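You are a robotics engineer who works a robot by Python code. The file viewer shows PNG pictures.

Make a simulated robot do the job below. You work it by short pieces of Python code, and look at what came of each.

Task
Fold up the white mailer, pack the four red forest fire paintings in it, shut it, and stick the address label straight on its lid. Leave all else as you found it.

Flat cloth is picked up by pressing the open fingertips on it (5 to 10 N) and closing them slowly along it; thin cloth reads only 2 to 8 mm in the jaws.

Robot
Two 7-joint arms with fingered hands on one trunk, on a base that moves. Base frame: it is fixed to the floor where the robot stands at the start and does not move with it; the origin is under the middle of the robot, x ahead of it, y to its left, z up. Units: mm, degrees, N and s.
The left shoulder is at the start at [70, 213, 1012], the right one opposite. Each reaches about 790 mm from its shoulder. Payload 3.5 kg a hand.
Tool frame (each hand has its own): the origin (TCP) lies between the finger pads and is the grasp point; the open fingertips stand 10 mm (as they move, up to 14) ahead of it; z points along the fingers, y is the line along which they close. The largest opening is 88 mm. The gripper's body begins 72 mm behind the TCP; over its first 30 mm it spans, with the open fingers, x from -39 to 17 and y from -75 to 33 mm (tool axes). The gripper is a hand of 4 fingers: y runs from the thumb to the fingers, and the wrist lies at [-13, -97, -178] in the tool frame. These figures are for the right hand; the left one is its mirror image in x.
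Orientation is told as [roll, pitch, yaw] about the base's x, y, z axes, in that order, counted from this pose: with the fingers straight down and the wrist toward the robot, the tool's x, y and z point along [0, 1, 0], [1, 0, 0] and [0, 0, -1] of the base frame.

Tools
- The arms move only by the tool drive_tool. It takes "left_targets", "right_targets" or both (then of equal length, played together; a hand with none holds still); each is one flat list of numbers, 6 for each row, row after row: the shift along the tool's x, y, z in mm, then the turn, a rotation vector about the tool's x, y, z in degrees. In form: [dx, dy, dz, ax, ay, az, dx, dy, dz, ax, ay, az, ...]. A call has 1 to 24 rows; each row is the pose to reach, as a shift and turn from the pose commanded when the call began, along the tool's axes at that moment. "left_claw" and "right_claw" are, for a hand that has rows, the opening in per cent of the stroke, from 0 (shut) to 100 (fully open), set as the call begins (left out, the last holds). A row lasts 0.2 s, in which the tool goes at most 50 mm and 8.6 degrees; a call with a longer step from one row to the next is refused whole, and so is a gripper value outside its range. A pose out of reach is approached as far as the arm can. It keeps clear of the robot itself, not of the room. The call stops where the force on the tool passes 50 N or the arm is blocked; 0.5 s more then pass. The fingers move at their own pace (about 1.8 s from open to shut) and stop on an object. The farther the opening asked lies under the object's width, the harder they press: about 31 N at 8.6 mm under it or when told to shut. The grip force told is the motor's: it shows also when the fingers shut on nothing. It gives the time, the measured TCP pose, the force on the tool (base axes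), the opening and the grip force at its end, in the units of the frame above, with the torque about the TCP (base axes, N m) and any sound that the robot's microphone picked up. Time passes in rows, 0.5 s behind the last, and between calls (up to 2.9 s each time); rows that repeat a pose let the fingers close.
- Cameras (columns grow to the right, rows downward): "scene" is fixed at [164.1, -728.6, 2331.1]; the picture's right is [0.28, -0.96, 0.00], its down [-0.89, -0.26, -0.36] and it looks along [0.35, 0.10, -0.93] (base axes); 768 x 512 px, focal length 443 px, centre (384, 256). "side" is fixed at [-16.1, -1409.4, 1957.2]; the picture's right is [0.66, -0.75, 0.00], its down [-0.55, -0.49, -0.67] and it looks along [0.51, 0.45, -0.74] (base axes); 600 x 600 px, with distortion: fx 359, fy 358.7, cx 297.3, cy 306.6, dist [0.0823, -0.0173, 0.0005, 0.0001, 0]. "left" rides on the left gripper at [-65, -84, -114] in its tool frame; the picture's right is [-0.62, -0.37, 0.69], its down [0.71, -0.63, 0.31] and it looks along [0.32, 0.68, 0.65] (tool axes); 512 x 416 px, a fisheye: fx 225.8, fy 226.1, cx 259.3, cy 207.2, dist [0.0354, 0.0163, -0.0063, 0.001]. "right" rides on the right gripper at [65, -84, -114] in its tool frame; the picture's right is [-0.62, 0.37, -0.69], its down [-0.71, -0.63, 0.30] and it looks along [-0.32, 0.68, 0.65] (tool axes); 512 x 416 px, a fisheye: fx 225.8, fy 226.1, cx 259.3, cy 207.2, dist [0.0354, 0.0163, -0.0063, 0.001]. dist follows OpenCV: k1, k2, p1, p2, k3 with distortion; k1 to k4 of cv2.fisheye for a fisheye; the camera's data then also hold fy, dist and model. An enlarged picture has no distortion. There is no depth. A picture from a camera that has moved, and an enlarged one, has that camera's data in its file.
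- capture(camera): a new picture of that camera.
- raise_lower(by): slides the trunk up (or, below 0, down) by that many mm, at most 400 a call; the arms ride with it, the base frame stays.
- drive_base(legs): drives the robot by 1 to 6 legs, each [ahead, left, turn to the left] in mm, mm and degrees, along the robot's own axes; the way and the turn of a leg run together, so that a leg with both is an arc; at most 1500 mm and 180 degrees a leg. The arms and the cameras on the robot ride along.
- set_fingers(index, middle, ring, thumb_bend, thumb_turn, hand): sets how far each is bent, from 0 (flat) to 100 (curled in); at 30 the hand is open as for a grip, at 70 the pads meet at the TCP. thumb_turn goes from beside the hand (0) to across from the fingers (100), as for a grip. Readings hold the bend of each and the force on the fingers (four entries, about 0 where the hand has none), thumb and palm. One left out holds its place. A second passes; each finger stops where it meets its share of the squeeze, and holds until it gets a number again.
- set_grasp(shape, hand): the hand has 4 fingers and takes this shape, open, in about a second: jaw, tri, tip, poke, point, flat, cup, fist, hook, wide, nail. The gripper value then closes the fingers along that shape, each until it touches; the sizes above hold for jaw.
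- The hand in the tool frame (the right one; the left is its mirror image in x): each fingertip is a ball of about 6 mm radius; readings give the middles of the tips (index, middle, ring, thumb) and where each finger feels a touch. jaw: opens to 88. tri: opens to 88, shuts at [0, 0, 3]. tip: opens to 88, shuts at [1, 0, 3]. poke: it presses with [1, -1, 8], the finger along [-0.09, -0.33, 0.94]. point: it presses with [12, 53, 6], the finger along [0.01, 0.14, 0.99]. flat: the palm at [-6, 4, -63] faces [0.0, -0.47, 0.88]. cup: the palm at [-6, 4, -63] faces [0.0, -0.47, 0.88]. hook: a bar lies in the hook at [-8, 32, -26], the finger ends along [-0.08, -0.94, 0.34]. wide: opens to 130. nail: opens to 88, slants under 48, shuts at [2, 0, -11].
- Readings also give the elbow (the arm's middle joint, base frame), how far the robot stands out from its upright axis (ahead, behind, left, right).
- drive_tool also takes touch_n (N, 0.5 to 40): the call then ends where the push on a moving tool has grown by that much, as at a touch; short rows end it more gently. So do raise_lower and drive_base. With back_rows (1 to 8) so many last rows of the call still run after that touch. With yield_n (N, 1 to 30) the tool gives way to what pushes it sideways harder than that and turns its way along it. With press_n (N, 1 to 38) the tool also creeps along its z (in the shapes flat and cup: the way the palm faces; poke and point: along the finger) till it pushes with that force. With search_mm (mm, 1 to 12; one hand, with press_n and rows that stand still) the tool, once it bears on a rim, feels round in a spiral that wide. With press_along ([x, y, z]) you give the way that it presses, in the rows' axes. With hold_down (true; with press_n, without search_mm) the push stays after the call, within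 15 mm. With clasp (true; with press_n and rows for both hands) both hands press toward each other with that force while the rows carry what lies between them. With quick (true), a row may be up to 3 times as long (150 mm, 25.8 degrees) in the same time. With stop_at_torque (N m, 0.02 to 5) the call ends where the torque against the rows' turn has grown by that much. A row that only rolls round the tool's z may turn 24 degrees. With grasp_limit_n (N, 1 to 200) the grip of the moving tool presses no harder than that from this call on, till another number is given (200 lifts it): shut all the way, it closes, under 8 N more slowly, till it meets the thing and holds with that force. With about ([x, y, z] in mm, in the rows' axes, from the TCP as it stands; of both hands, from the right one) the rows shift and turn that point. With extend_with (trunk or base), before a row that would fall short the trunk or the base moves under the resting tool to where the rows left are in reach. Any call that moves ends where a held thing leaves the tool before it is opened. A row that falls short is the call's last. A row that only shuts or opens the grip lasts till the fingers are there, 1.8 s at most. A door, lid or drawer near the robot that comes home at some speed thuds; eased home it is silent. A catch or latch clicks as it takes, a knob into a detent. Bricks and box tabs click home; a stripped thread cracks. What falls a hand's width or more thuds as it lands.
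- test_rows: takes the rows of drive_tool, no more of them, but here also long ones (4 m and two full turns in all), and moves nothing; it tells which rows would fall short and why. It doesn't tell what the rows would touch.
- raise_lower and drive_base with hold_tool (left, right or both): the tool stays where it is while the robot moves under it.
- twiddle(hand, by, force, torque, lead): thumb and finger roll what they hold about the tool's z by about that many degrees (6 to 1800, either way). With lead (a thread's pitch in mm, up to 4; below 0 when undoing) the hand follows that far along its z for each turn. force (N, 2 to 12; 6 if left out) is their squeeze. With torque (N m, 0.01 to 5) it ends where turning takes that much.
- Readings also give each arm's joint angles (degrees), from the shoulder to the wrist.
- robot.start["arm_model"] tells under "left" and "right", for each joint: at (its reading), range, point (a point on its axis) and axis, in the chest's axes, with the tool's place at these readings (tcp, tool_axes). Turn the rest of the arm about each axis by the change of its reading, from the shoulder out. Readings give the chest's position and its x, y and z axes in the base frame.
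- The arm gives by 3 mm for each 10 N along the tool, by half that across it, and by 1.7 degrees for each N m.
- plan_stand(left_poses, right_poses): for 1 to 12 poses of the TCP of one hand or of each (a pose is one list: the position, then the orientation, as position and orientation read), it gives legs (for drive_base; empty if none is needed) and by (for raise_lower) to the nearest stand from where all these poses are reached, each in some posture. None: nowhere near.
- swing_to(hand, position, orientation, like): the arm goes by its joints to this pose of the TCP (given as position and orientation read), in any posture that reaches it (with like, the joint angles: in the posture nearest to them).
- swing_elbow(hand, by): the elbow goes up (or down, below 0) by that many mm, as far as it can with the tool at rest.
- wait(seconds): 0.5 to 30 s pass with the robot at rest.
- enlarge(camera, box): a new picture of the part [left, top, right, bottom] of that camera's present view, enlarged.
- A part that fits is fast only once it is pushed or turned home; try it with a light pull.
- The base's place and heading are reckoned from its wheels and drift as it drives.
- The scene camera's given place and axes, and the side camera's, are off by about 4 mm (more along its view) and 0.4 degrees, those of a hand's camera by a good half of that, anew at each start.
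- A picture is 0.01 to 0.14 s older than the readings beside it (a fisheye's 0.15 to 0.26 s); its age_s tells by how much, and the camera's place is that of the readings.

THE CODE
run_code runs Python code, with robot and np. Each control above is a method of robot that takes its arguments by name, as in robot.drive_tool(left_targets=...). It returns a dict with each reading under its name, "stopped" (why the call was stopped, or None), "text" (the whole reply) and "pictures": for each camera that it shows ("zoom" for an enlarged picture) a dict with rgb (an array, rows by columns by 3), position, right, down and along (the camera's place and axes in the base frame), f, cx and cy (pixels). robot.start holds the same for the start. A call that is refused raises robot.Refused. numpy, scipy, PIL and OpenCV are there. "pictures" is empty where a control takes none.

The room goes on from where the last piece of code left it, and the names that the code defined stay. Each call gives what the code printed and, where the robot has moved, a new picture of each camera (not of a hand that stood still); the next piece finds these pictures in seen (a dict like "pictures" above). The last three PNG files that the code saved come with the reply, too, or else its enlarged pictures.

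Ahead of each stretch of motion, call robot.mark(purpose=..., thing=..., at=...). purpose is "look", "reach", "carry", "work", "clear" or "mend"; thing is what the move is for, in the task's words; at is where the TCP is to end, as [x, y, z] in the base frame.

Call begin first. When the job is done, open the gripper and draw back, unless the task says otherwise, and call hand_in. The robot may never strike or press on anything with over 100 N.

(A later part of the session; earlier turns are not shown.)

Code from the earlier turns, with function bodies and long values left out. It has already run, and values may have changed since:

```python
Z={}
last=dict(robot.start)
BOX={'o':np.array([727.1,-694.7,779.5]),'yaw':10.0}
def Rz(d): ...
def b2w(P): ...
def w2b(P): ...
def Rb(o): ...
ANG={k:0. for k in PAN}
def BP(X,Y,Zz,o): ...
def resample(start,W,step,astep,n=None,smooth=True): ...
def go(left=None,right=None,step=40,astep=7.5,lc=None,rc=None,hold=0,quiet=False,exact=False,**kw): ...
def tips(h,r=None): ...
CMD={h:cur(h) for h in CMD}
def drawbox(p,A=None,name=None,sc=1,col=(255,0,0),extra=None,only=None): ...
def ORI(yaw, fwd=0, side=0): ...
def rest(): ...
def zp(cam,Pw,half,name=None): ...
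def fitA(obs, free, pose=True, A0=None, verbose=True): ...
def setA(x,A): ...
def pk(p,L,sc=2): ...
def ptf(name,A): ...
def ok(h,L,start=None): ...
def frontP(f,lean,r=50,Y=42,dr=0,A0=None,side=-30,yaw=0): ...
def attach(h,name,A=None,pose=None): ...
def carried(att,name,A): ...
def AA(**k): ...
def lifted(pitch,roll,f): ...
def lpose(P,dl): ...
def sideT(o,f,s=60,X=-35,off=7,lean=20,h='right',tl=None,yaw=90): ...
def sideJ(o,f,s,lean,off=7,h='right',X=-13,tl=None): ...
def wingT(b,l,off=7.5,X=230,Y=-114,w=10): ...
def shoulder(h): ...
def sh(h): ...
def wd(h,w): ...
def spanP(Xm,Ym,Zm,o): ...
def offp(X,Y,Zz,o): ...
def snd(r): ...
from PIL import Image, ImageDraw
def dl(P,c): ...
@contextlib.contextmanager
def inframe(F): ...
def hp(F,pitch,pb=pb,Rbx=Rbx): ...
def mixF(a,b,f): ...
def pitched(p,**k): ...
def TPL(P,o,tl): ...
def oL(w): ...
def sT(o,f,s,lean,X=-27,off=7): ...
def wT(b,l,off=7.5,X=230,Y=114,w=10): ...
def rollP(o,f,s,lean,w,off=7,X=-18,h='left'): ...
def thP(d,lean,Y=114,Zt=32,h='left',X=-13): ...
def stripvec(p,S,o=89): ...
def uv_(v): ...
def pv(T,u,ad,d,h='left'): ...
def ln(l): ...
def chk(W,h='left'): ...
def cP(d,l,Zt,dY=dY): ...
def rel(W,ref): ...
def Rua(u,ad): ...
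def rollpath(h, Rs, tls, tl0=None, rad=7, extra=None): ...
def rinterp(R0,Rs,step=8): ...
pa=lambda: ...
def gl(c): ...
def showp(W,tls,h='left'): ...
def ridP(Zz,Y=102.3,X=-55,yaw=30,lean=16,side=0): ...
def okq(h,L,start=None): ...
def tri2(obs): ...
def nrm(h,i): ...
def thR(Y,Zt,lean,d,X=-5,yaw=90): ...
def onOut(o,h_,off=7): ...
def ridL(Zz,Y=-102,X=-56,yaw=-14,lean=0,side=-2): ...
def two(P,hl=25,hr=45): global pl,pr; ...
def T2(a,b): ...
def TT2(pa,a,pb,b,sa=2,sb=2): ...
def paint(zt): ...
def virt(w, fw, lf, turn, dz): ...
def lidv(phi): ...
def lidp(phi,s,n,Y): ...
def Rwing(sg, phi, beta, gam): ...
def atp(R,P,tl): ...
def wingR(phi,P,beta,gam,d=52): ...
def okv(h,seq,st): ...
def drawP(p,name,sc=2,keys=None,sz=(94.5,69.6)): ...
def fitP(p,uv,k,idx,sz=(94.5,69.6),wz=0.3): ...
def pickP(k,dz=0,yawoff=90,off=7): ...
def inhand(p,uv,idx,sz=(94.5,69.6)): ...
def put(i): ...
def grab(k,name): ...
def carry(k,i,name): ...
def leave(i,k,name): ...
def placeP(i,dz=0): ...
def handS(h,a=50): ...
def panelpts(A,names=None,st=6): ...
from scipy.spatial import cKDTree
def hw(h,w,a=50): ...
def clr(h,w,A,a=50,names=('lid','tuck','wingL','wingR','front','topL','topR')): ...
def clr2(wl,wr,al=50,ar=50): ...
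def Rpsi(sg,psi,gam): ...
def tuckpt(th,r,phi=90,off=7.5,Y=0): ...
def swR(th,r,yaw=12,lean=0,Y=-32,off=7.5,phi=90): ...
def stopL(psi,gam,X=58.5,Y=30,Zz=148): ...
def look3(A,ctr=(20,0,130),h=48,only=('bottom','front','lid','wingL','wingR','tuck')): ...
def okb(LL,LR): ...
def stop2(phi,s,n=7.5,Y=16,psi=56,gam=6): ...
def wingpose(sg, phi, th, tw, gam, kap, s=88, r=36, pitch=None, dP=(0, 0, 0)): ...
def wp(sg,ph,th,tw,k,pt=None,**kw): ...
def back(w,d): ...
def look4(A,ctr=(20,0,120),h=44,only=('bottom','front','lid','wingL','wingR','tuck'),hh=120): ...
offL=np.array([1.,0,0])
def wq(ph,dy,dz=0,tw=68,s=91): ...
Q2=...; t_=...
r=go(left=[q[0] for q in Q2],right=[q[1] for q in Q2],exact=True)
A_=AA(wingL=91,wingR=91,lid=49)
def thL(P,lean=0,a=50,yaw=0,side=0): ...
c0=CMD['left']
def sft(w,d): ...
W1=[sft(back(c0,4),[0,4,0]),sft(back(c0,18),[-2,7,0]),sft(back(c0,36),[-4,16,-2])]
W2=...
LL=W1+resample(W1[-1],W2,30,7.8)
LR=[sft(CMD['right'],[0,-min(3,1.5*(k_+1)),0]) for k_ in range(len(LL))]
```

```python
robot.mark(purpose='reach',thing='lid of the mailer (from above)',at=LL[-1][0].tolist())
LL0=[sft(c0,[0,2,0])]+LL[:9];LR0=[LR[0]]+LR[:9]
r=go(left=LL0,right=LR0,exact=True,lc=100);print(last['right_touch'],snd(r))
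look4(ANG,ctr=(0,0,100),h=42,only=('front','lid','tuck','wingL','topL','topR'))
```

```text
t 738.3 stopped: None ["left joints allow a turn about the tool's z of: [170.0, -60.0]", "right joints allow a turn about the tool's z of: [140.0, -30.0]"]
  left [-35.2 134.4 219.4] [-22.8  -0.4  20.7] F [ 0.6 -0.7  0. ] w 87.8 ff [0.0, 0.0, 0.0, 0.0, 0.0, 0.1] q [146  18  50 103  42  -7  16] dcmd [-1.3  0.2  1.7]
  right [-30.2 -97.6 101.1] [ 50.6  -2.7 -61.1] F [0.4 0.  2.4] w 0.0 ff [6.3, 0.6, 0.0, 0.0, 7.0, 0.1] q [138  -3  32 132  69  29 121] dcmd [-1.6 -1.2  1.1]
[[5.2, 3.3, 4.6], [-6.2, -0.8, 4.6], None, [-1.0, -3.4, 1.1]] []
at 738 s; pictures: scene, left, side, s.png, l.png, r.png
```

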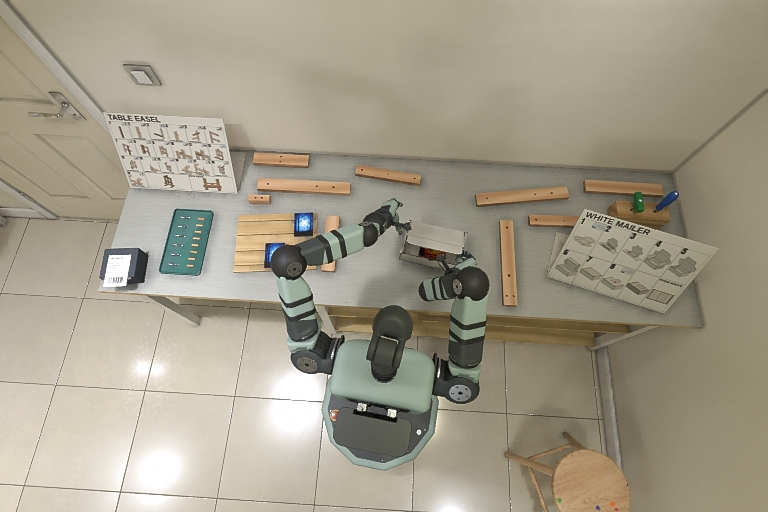

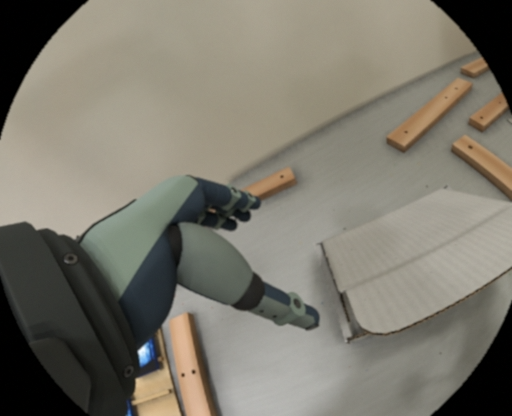

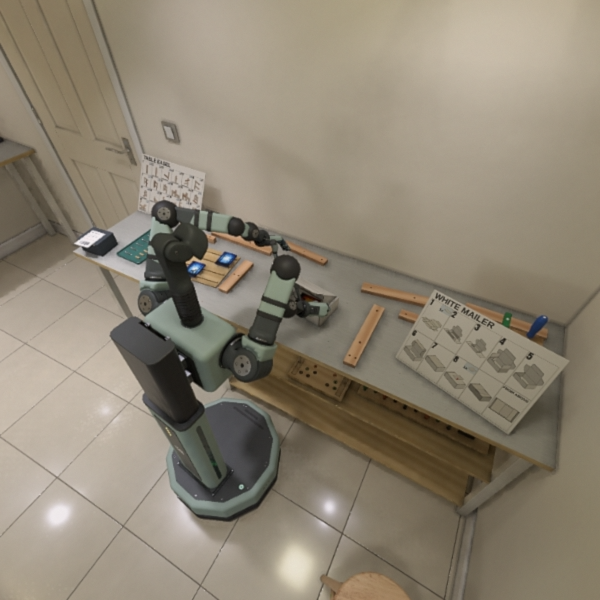

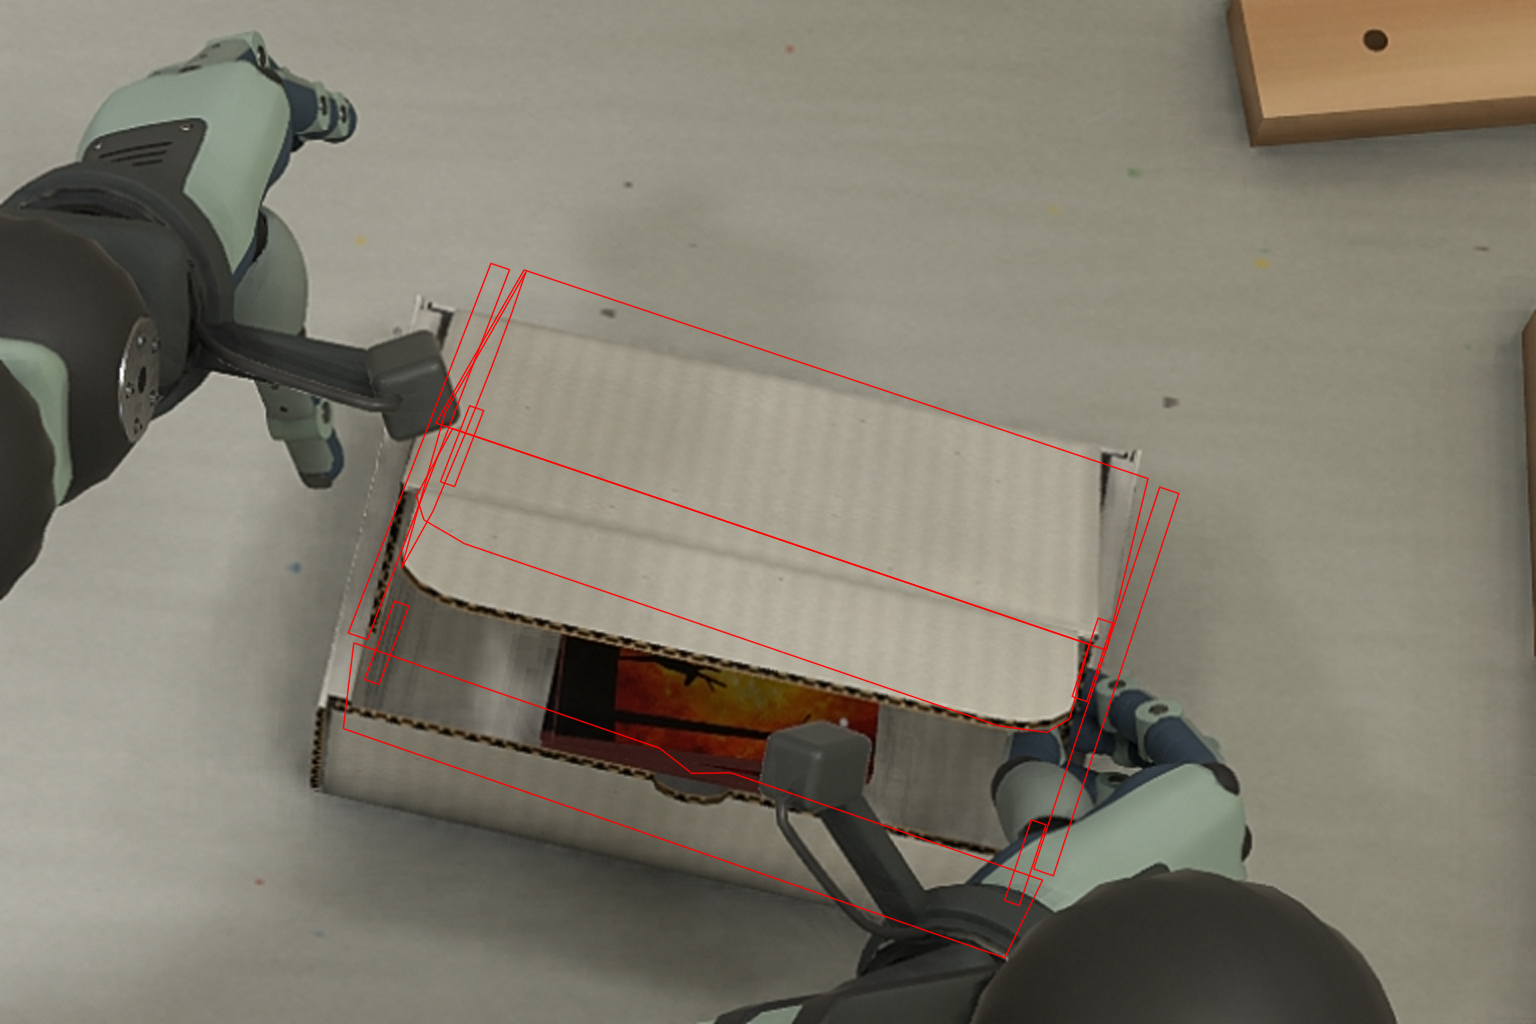

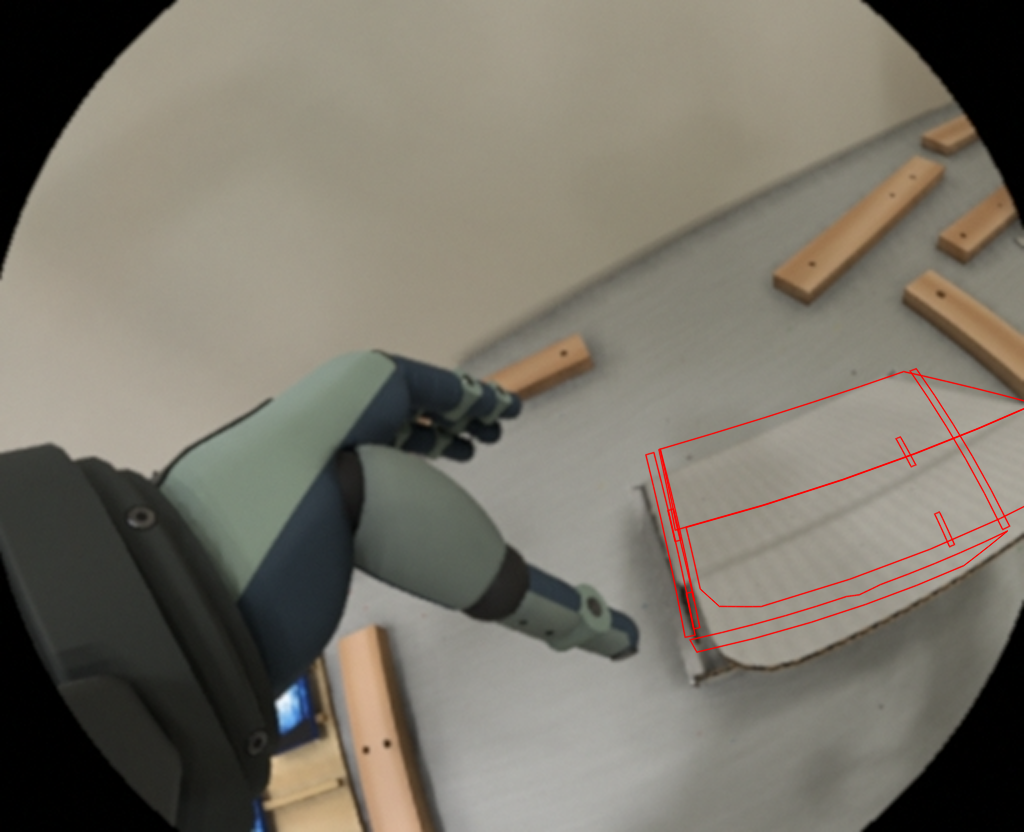

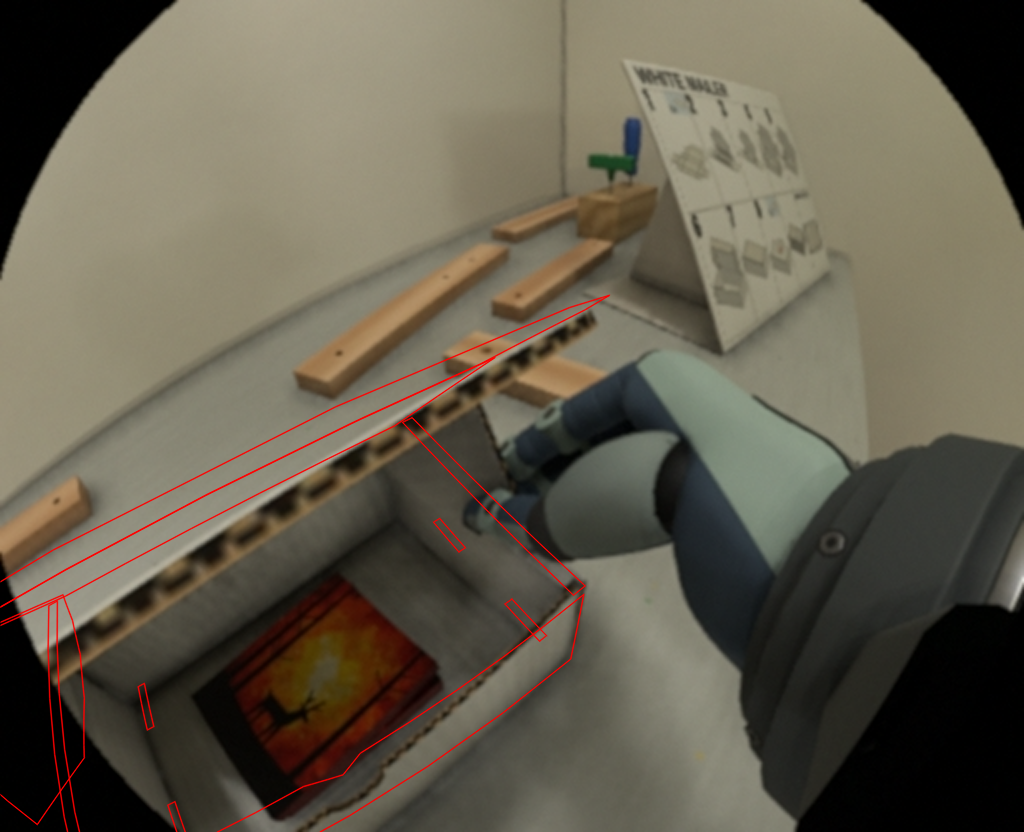

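```python
obsS=pk(Z['s'],[(333,703,'front',(-135.5,105)),(655,775,'front',(-135.5,11.5)),(735,795,'front',(-135.5,-11.5)),(427,303,'back',(135.5,105)),(1128,456,'back',(135.5,-105)),(407,485,'lid',(265.7,97.6)),(1093,636,'lid',(265.7,-97.6)),(455,601,'tuck',(328.8,73)),(995,721,'tuck',(328.8,-73)),(315,788,'outL',(-67.5,107.5))])
obsH=pk(Z['l'],[(700,679,'front',(-135.5,105)),(646,489,'back',(135.5,105)),(685,585,'lid',(265.7,97.6)),(775,666,'tuck',(328.8,73))])+pk(Z['r'],[(580,587,'front',(-135.5,-105)),(484,408,'wingR',(258.8,-97.6))])
x,A=fitA(obsS,['lid','tuck']);xh,Ah=fitA(obsH,['lid'],A0=A)
setA((x+xh)/2,A);ANG['lid']=(A['lid']+Ah['lid'])/2
ph=90-ANG['lid'];print(ph,BOX,tips('right'))
def bsR(X=76,Zz=46,side=12,Y=50): return atp(Rb(ORI(92,0,side)),[X,Y,Zz],[5,49.5,2.3])
for sd in (-12,12):
    w=bsR(side=sd);print(sd,np.round(hw('right',w)[0][[0,39,49,54]]),wd('right',w),clr('right',w,AA(lid=57),50,names=('lid','back','topR')))
```

```text
pose [ 819.7 -755.7    2.1] angles {'lid': 48.7, 'tuck': 1.2} 
res [ 0.5 -0.  -1.5 -0.3 -2.1 -1.   1.5  0.5 -1.2  0.1 -1.6 -0.5  0.1  0.3  1.5  0.2  0.7  0.2  1.3  0.6]
pose [ 815.3 -757.1    1.4] angles {'lid': 49.7} 
res [ 0.2 -1.  -5.2 -2.7 -0.4  0.4  6.5  1.5  2.2  2.3 -1.3 -7.5]
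40.767567507917704 {'o': array([ 817.5, -756.4,  799.8]), 'yaw': 1.7351736389082049} [[ -24.5 -104.7  101.8]
 [ -33.7 -106.    92.8]
 [ -45.4 -106.5   83.9]
 [ -32.1  -94.8   98.6]]
-12 [[ 76.  51.  46.]
 [ 84. -49.  47.]
 [ 61. -97. 226.]
 [ -9. -97. 156.]] 538 {'lid': (-4, 3), 'back': (-4, 3), 'z': 40}
12 [[ 76.  50.  46.]
 [ 84. -49.  45.]
 [136. -94. 219.]
 [ 44. -95. 183.]] 613 {'lid': (5, 3), 'back': (2, 0), 'z': 36}
at 738 s; pictures: none, as the robot has not moved
```

```python
def bsR(X=79,Zz=46,side=-8,Y=50,yaw=89): return atp(Rb(ORI(yaw,0,side)),[X,Y,Zz],[5,49.5,2.3])
def gaps(w,A):
    P,rr=hw('right',w);Q=np.vstack(list(panelpts(A,('lid','back')).values()));d=cKDTree(Q).query(P)[0]-rr-1;return np.round([d[:9].min(),d[39:47].min(),d[27:39].min()],1)
for yw in (87,89,91):
    for X in (78,81): print(yw,X,gaps(bsR(X,yaw=yw),AA(lid=57)),gaps(bsR(X,yaw=yw),AA(lid=88)),wd('right',bsR(X,yaw=yw)))
def tk(th,phi,r=47,lean=0,off=7.3,Y=0): return thL(tuckpt(th,r,phi,off,Y),lean)
c1=CMD['right']
LA=resample(CMD['left'],[thL(tuckpt(2,50,ph,24,40),-4,yaw=4,side=-5),tk(2,ph,50,-4,14,4)],30,7.8)+[tk(2,ph,50,-4,9,1),tk(2,ph,50,-4,5.5)]
WR1=[sft(c1,[0,-1,0]),sft(back(c1,5),[0,-3,0]),sft(back(c1,19),[-3,-8,0]),sft(back(c1,36),[-6,-20,-2])]
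WR2=[BP(-72,-175,150,ORI(-35,3,36)),BP(0,-205,150,ORI(20,0,8)),BP(88,-125,125,ORI(72,0,-6)),bsR(92,85,Y=20),bsR(86,62),bsR(81,46)]
LRB=WR1+resample(WR1[-1],WR2,34,8.2);nB=len(LRB)
PH=[40,39.5,39,37,33,28,23,18,13,9,6,4,2.5];PH+= [2.5]*(nB-len(PH))
LLB=[tk(2,p_,50-3*min(1,k_/10),-4*max(0,1-k_/10),6.5) for k_,p_ in enumerate(PH)]
print(len(LA),nB,okq('left',LA),[clr2(x,c1,50,7) for x in LA]);print(okb([LA[-1]]+LLB,[c1]+LRB))
for k_,(a_,b_) in enumerate(zip(LLB,LRB)): print(k_,np.round(w2b(b_[0])),clr('right',b_,AA(lid=90-PH[k_],tuck=2),min(50,7+6*(k_+1)),names=('lid','tuck','wingR','front','topR','back')),clr2(a_,b_))
```

```text
87 78 [-0.3 -0.2 26.4] [-0.3 -0.2 35. ] 540
87 81 [ 2.5  2.4 28. ] [ 2.5  2.4 35. ] 543
89 78 [-0.4  2.4 27. ] [-0.4  2.4 34.9] 545
89 81 [ 2.4  5.1 28.6] [ 2.4  5.1 35. ] 548
91 78 [-0.5  5.2 27.5] [-0.5  5.2 34.9] 550
91 81 [ 2.3  8.  29.1] [ 2.3  8.  35.1] 553
7 27 every row is in reach [108, 89, 72, 56, 41, 39, 37]
['every row is in reach']
0 [ -30. -101.  100.] {'wingR': (1, 40), 'topR': (9, 18)} 37
1 [ -34. -104.  103.] {'wingR': (3, 40)} 42
2 [ -47. -113.  112.] {'wingR': (8, 39)} 39
3 [ -62. -130.  121.] {} 27
4 [ -65. -140.  128.] {} 9
5 [ -67. -151.  134.] {} -3
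6 [ -69. -161.  141.] {} 2
7 [ -71. -172.  148.] {} 22
8 [ -65. -178.  150.] {} 36
9 [ -55. -182.  150.] {} 47
10 [ -46. -186.  150.] {} 59
11 [ -36. -190.  150.] {} 69
12 [ -26. -194.  150.] {} 79
13 [ -17. -198.  150.] {} 88
14 [  -7. -202.  150.] {} 97
15 [   4. -202.  149.] {} 103
16 [  17. -190.  145.] {} 103
17 [  30. -177.  141.] {} 105
18 [  44. -165.  138.] {} 109
19 [  57. -153.  134.] {} 115
20 [  70. -141.  130.] {} 120
21 [  84. -129.  126.] {} 115
22 [  90. -104.  117.] {} 100
23 [ 92. -73. 105.] {} 86
24 [ 95. -41.  92.] {} 81
25 [ 92. -13.  75.] {'lid': (15, 0), 'back': (15, 0)} 71
26 [85.  0. 49.] {'lid': (2, 4), 'back': (2, 4), 'z': 40} 57
at 738 s; pictures: scene, side
```

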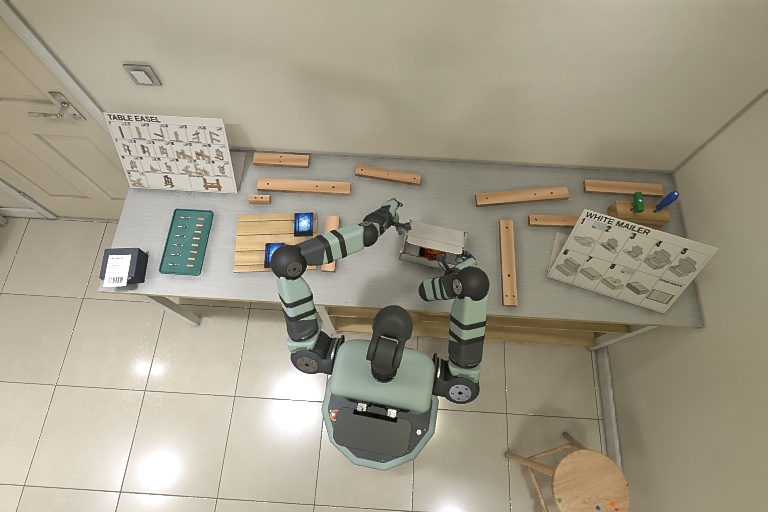

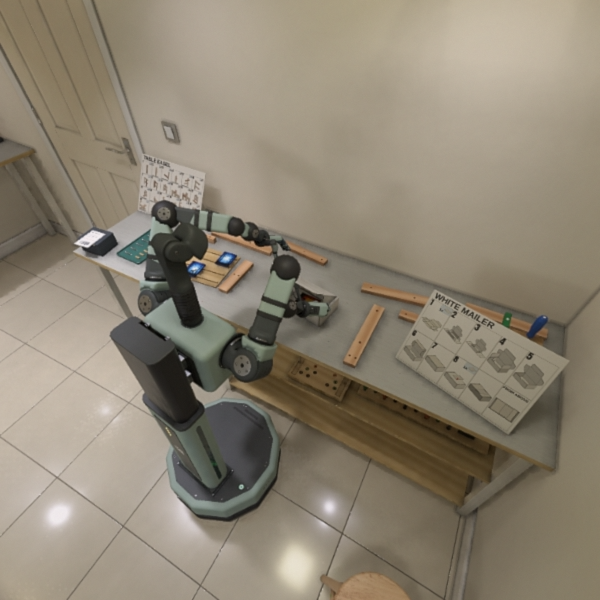

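```python
LA=resample(CMD['left'],[thL(tuckpt(2,52,ph,24,40),-4,yaw=4,side=-5),tk(2,ph,52,-4,14,4)],30,7.8)+[tk(2,ph,52,-4,9,1),tk(2,ph,52,-4,5.5)]
WR2=[BP(-66,-205,140,ORI(-42,3,38)),BP(10,-205,145,ORI(25,0,8)),BP(90,-120,125,ORI(74,0,-6)),bsR(94,88,Y=25,yaw=87),bsR(90,70,yaw=87)]
LRB=WR1+resample(WR1[-1],WR2,36,8.3);nB=len(LRB)
PH=[40,39,38,37,36,35,33,30,26,22,18,14,10,7,5,3.5,2.5];PH+=[2.5]*(nB-len(PH))
LLB=[tk(2,p_,52-5*min(1,(k_+1)/8),-4*max(0,1-k_/12),6.5) for k_,p_ in enumerate(PH)]
cl=[clr2(a_,b_) for a_,b_ in zip(LLB,LRB)];t_=okb([LA[-1]]+LLB,[c1]+LRB);print(nB,cl,t_);print([clr('right',b_,AA(lid=90-PH[k_],tuck=2),min(50,7+6*(k_+1)),names=('lid','tuck','wingR','front','topR','back')) for k_,b_ in enumerate(LRB)])
assert min(cl)>15 and t_==['every row is in reach'] and ok('left',LA)
r=go(left=LA,exact=True);print(tips('left')[3],nrm('left',3));assert not r['stopped']
Z['l']=zp('left',b2w(tips('left')[3]),60,'a.png')
```

```text
26 [36, 40, 37, 27, 20, 26, 41, 47, 47, 50, 56, 65, 77, 88, 99, 110, 111, 112, 115, 120, 118, 112, 98, 86, 81, 65] ['every row is in reach']
[{'wingR': (1, 40), 'topR': (9, 18)}, {'wingR': (3, 40)}, {'wingR': (8, 39)}, {}, {}, {}, {}, {}, {}, {}, {}, {}, {}, {}, {}, {}, {}, {}, {}, {}, {}, {}, {}, {}, {}, {}]
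t 740.7 stopped: None ["left joints allow a turn about the tool's z of: [110.0, 0.0]"]
  left [-21.9   0.  190.1] [-0.2  4.4  0.1] F [ 0.6 -0.2  1.9] w 82.9 ff [0.0, 0.0, 0.0, 0.0, 1.2, 0.1] q [141 -15  53  74  52 -28   0] dcmd [-2.3  0.   0.8]
  right [ -31.1 -103.4   99.7] [ 50.4  -2.6 -67.5] F [-0.9  0.   0.5] w 0.0 ff [6.9, 0.6, 0.2, 0.1, 7.5, 0.0] q [138  -3  32 132  69  29 121] dcmd [-0.9 -3.3 -0.3]
[-72.7  -1.2 193.5] [-6.5 -3.1 -3.6]
at 741 s; pictures: scene, left, side, a.png
```

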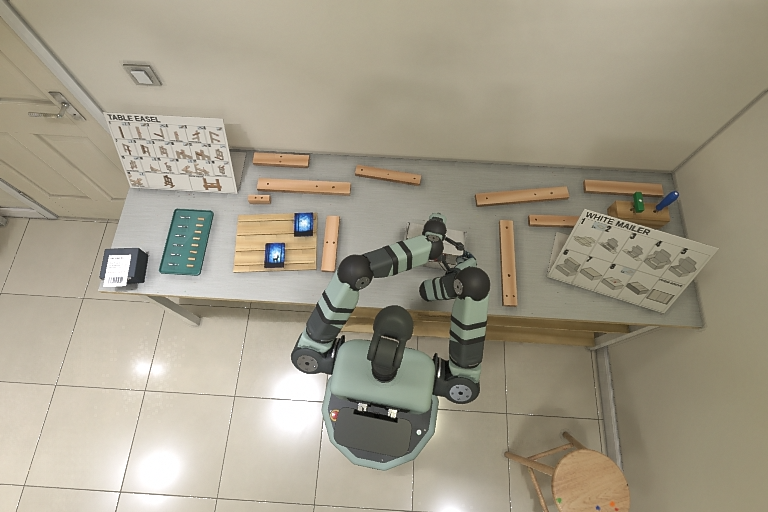

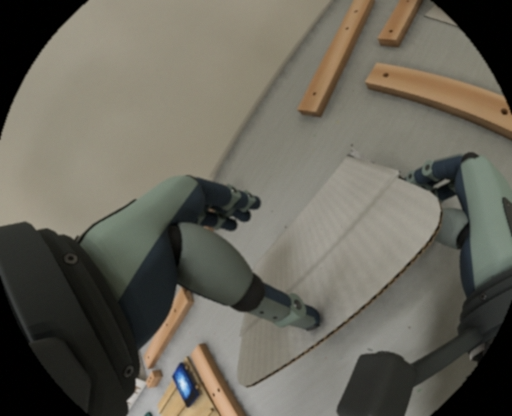

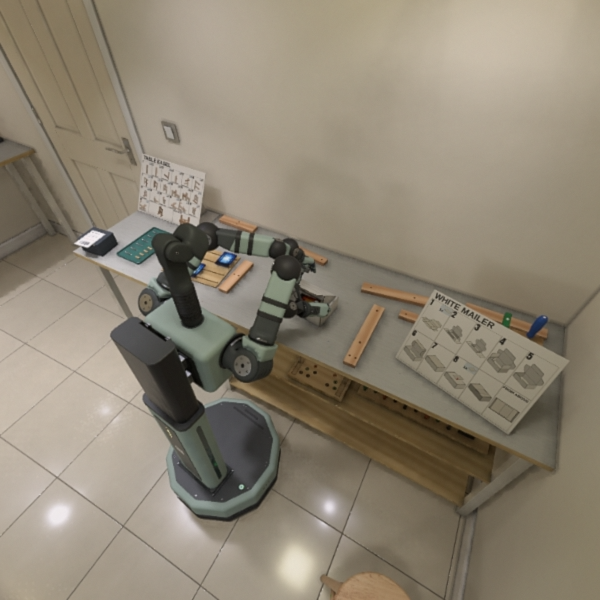

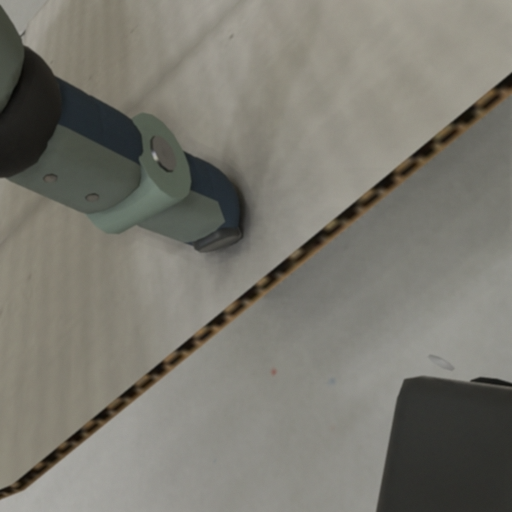

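```python
robot.mark(purpose='work',thing='lid of the mailer (lower it to the rim)',at=LLB[-1][0].tolist())
r=go(left=LLB,right=LRB,exact=True,rc=100);print(tips('left'),nrm('left',3),snd(r))
cl_=CMD['left'];rest();CMD['left']=cl_
ANG.update(lid=87.5,tuck=3)
look4(ANG,ctr=(0,0,70),h=42,only=('front','lid','tuck','back','topL','topR','outR'))
```

```text
t 747.9 stopped: None ["left joints allow a turn about the tool's z of: [160.0, 0.0]", "right joints allow a turn about the tool's z of: [110.0, -20.0]"]
  left [-62.1   0.4  85.5] [-0.2  0.3  0.1] F [-0.7  0.4  0.9] w 78.2 ff [0.0, 0.1, 0.0, 0.0, 1.4, 0.0] q [135 -14  55  95  50  -4  16] dcmd [-1.2  0.4  1.9]
  right [91.1 -0.9 71.6] [-7.8  0.2 87.4] F [ 0.1 -0.3 -0.2] w 85.0 ff [0.1, 0.0, 0.1, 0.0, 0.0, 0.0] q [112  14  38  55   7 -51 -93] dcmd [-0.9 -1.2 -1.4]
[[ -13.6   -4.2   82.2]
 [ -12.8    9.6   81.6]
 [ -12.7   23.9   85.3]
 [-108.5    0.3   85.3]] [-4.  -3.2 -6.6] []
at 750 s; pictures: scene, right, left, side, s.png, l.png, r.png
```

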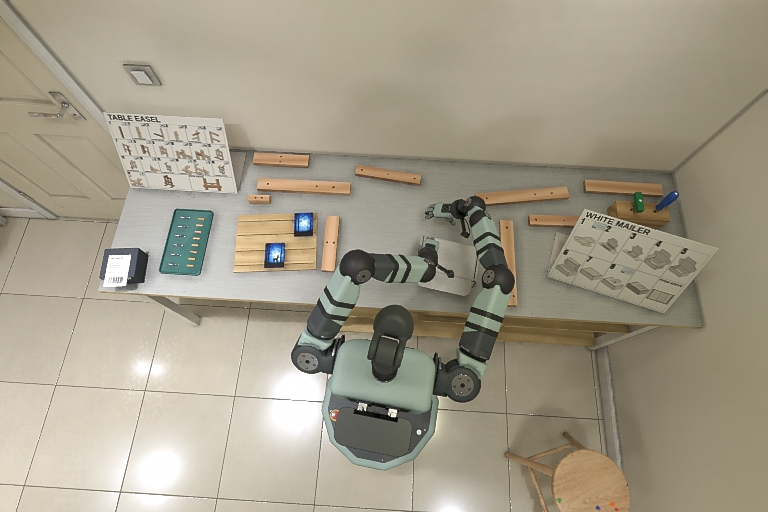

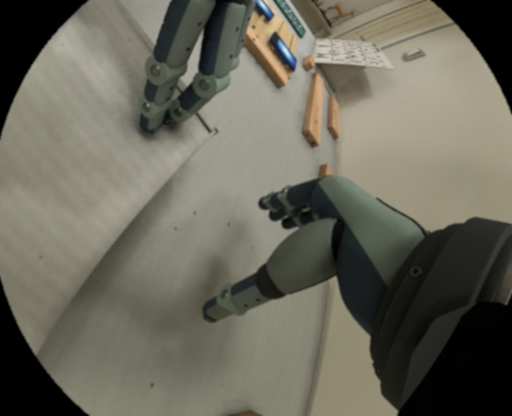

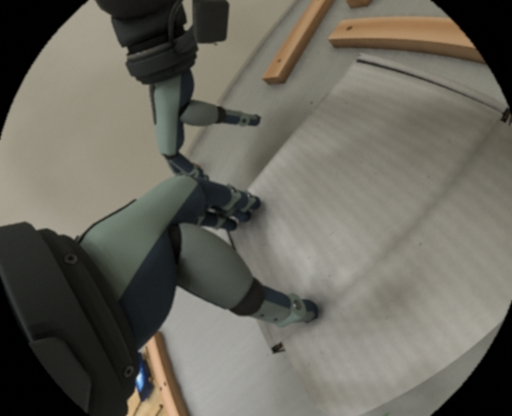

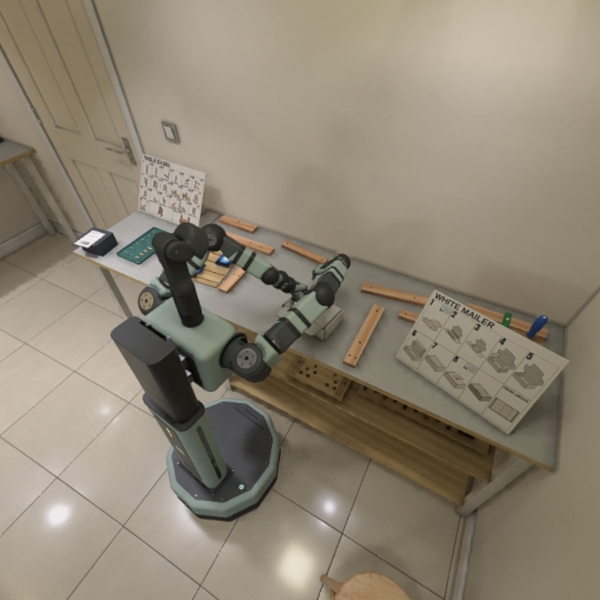

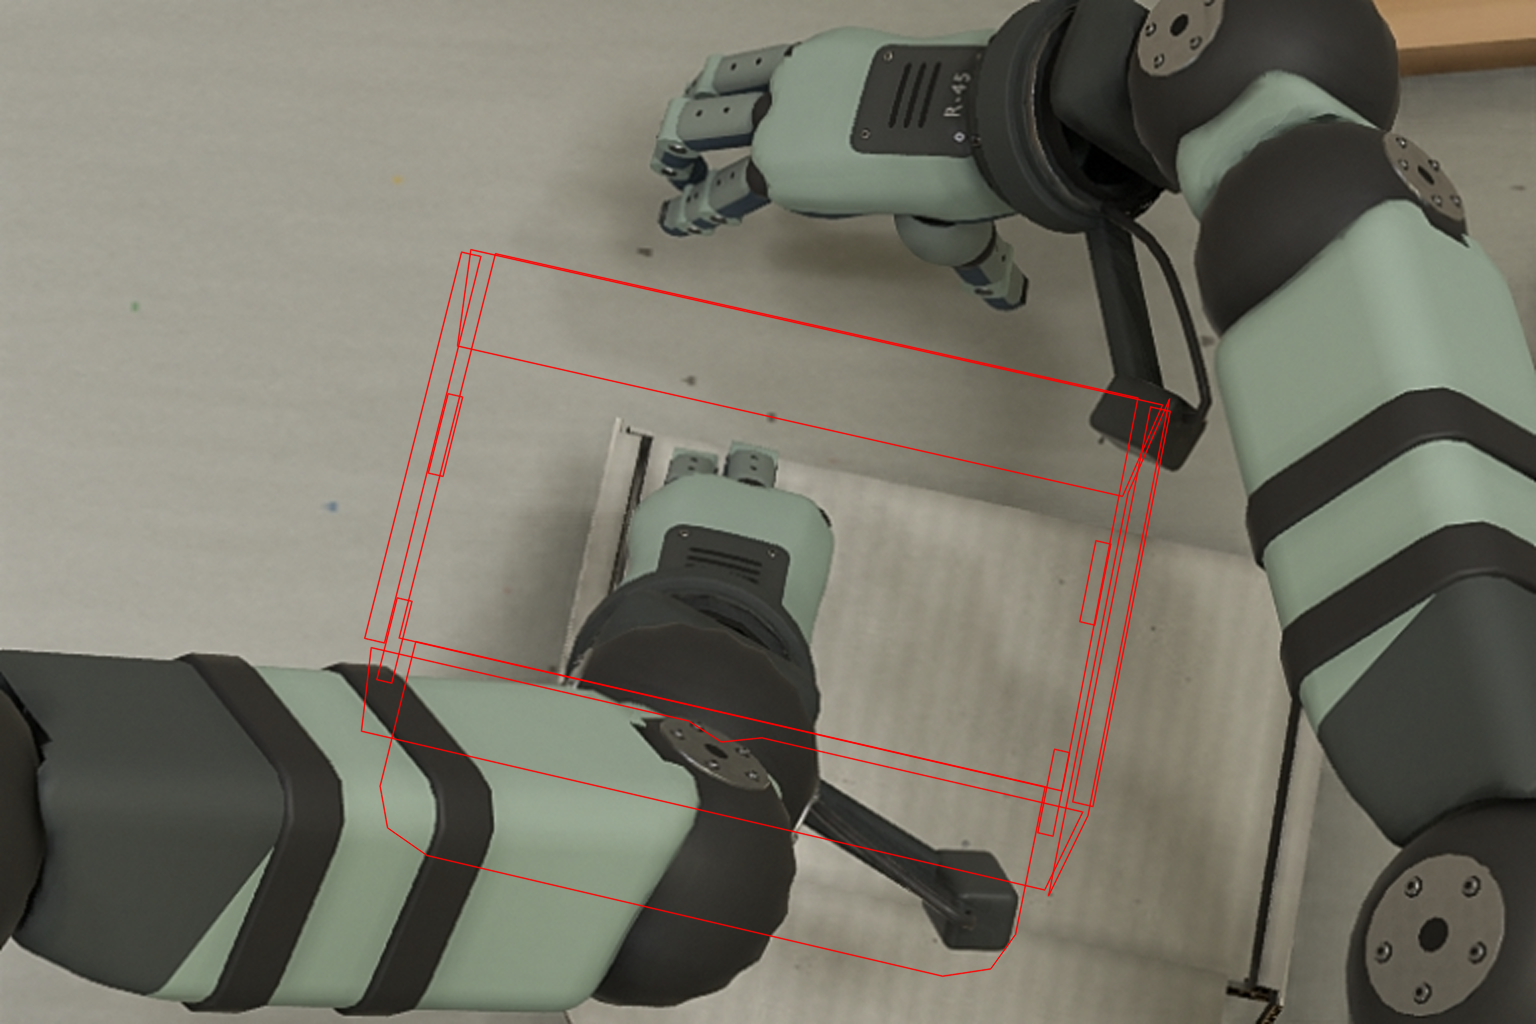

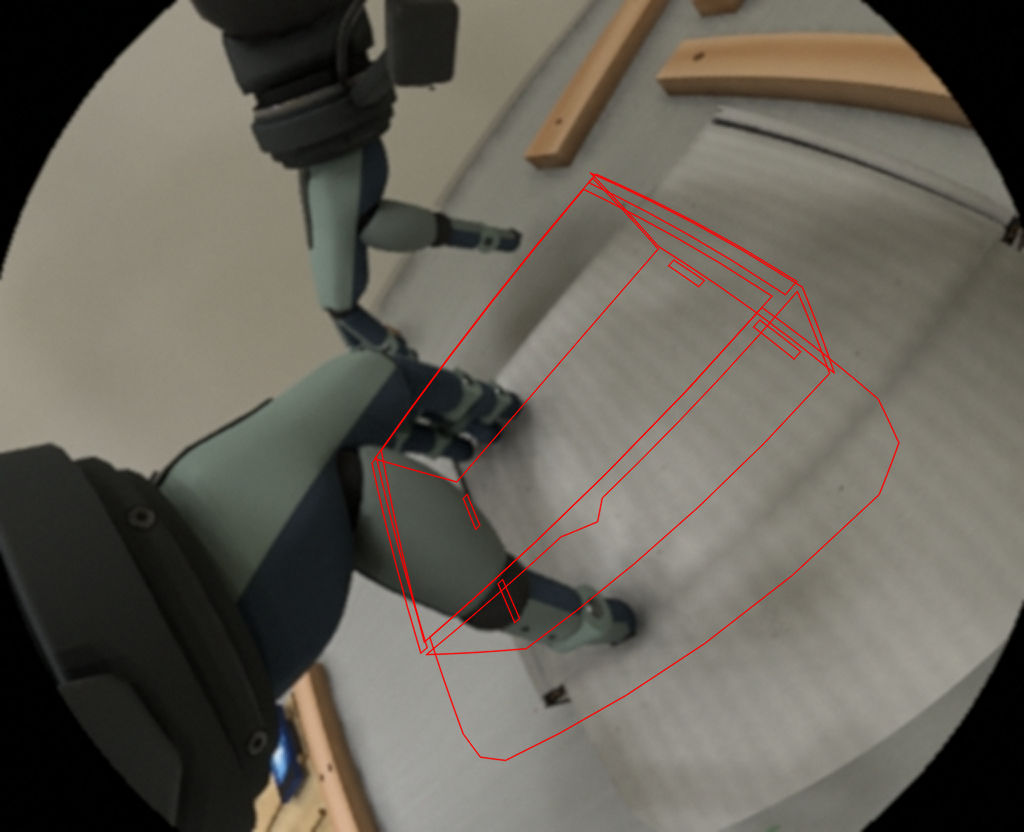

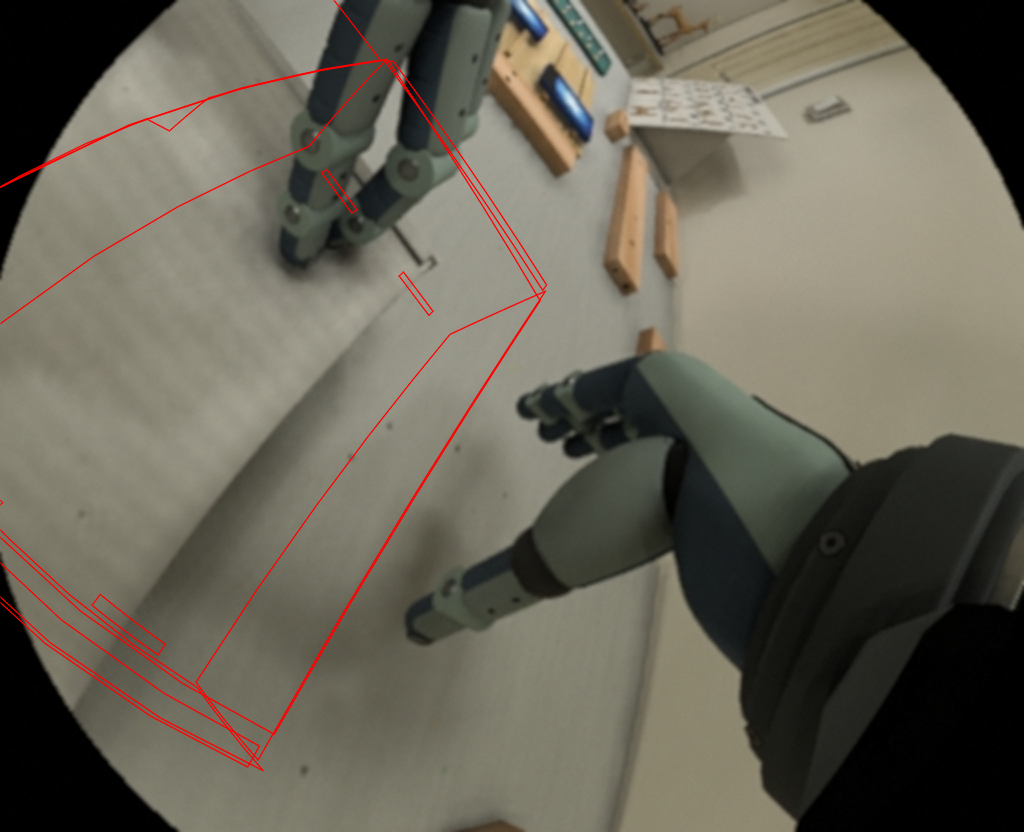

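```python
Z['s']=zp('scene',b2w([-65,-55,70]),42);Image.fromarray(Z['s']['rgb'].astype(np.uint8)).resize((1536,1024),Image.BICUBIC).save('s.png')
Z['d']=zp('side',b2w([-65,-55,60]),45);Image.fromarray(Z['d']['rgb'].astype(np.uint8)).resize((1200,1200),Image.BICUBIC).save('d.png')
```

```text
at 750 s; pictures: s.png, d.png
```

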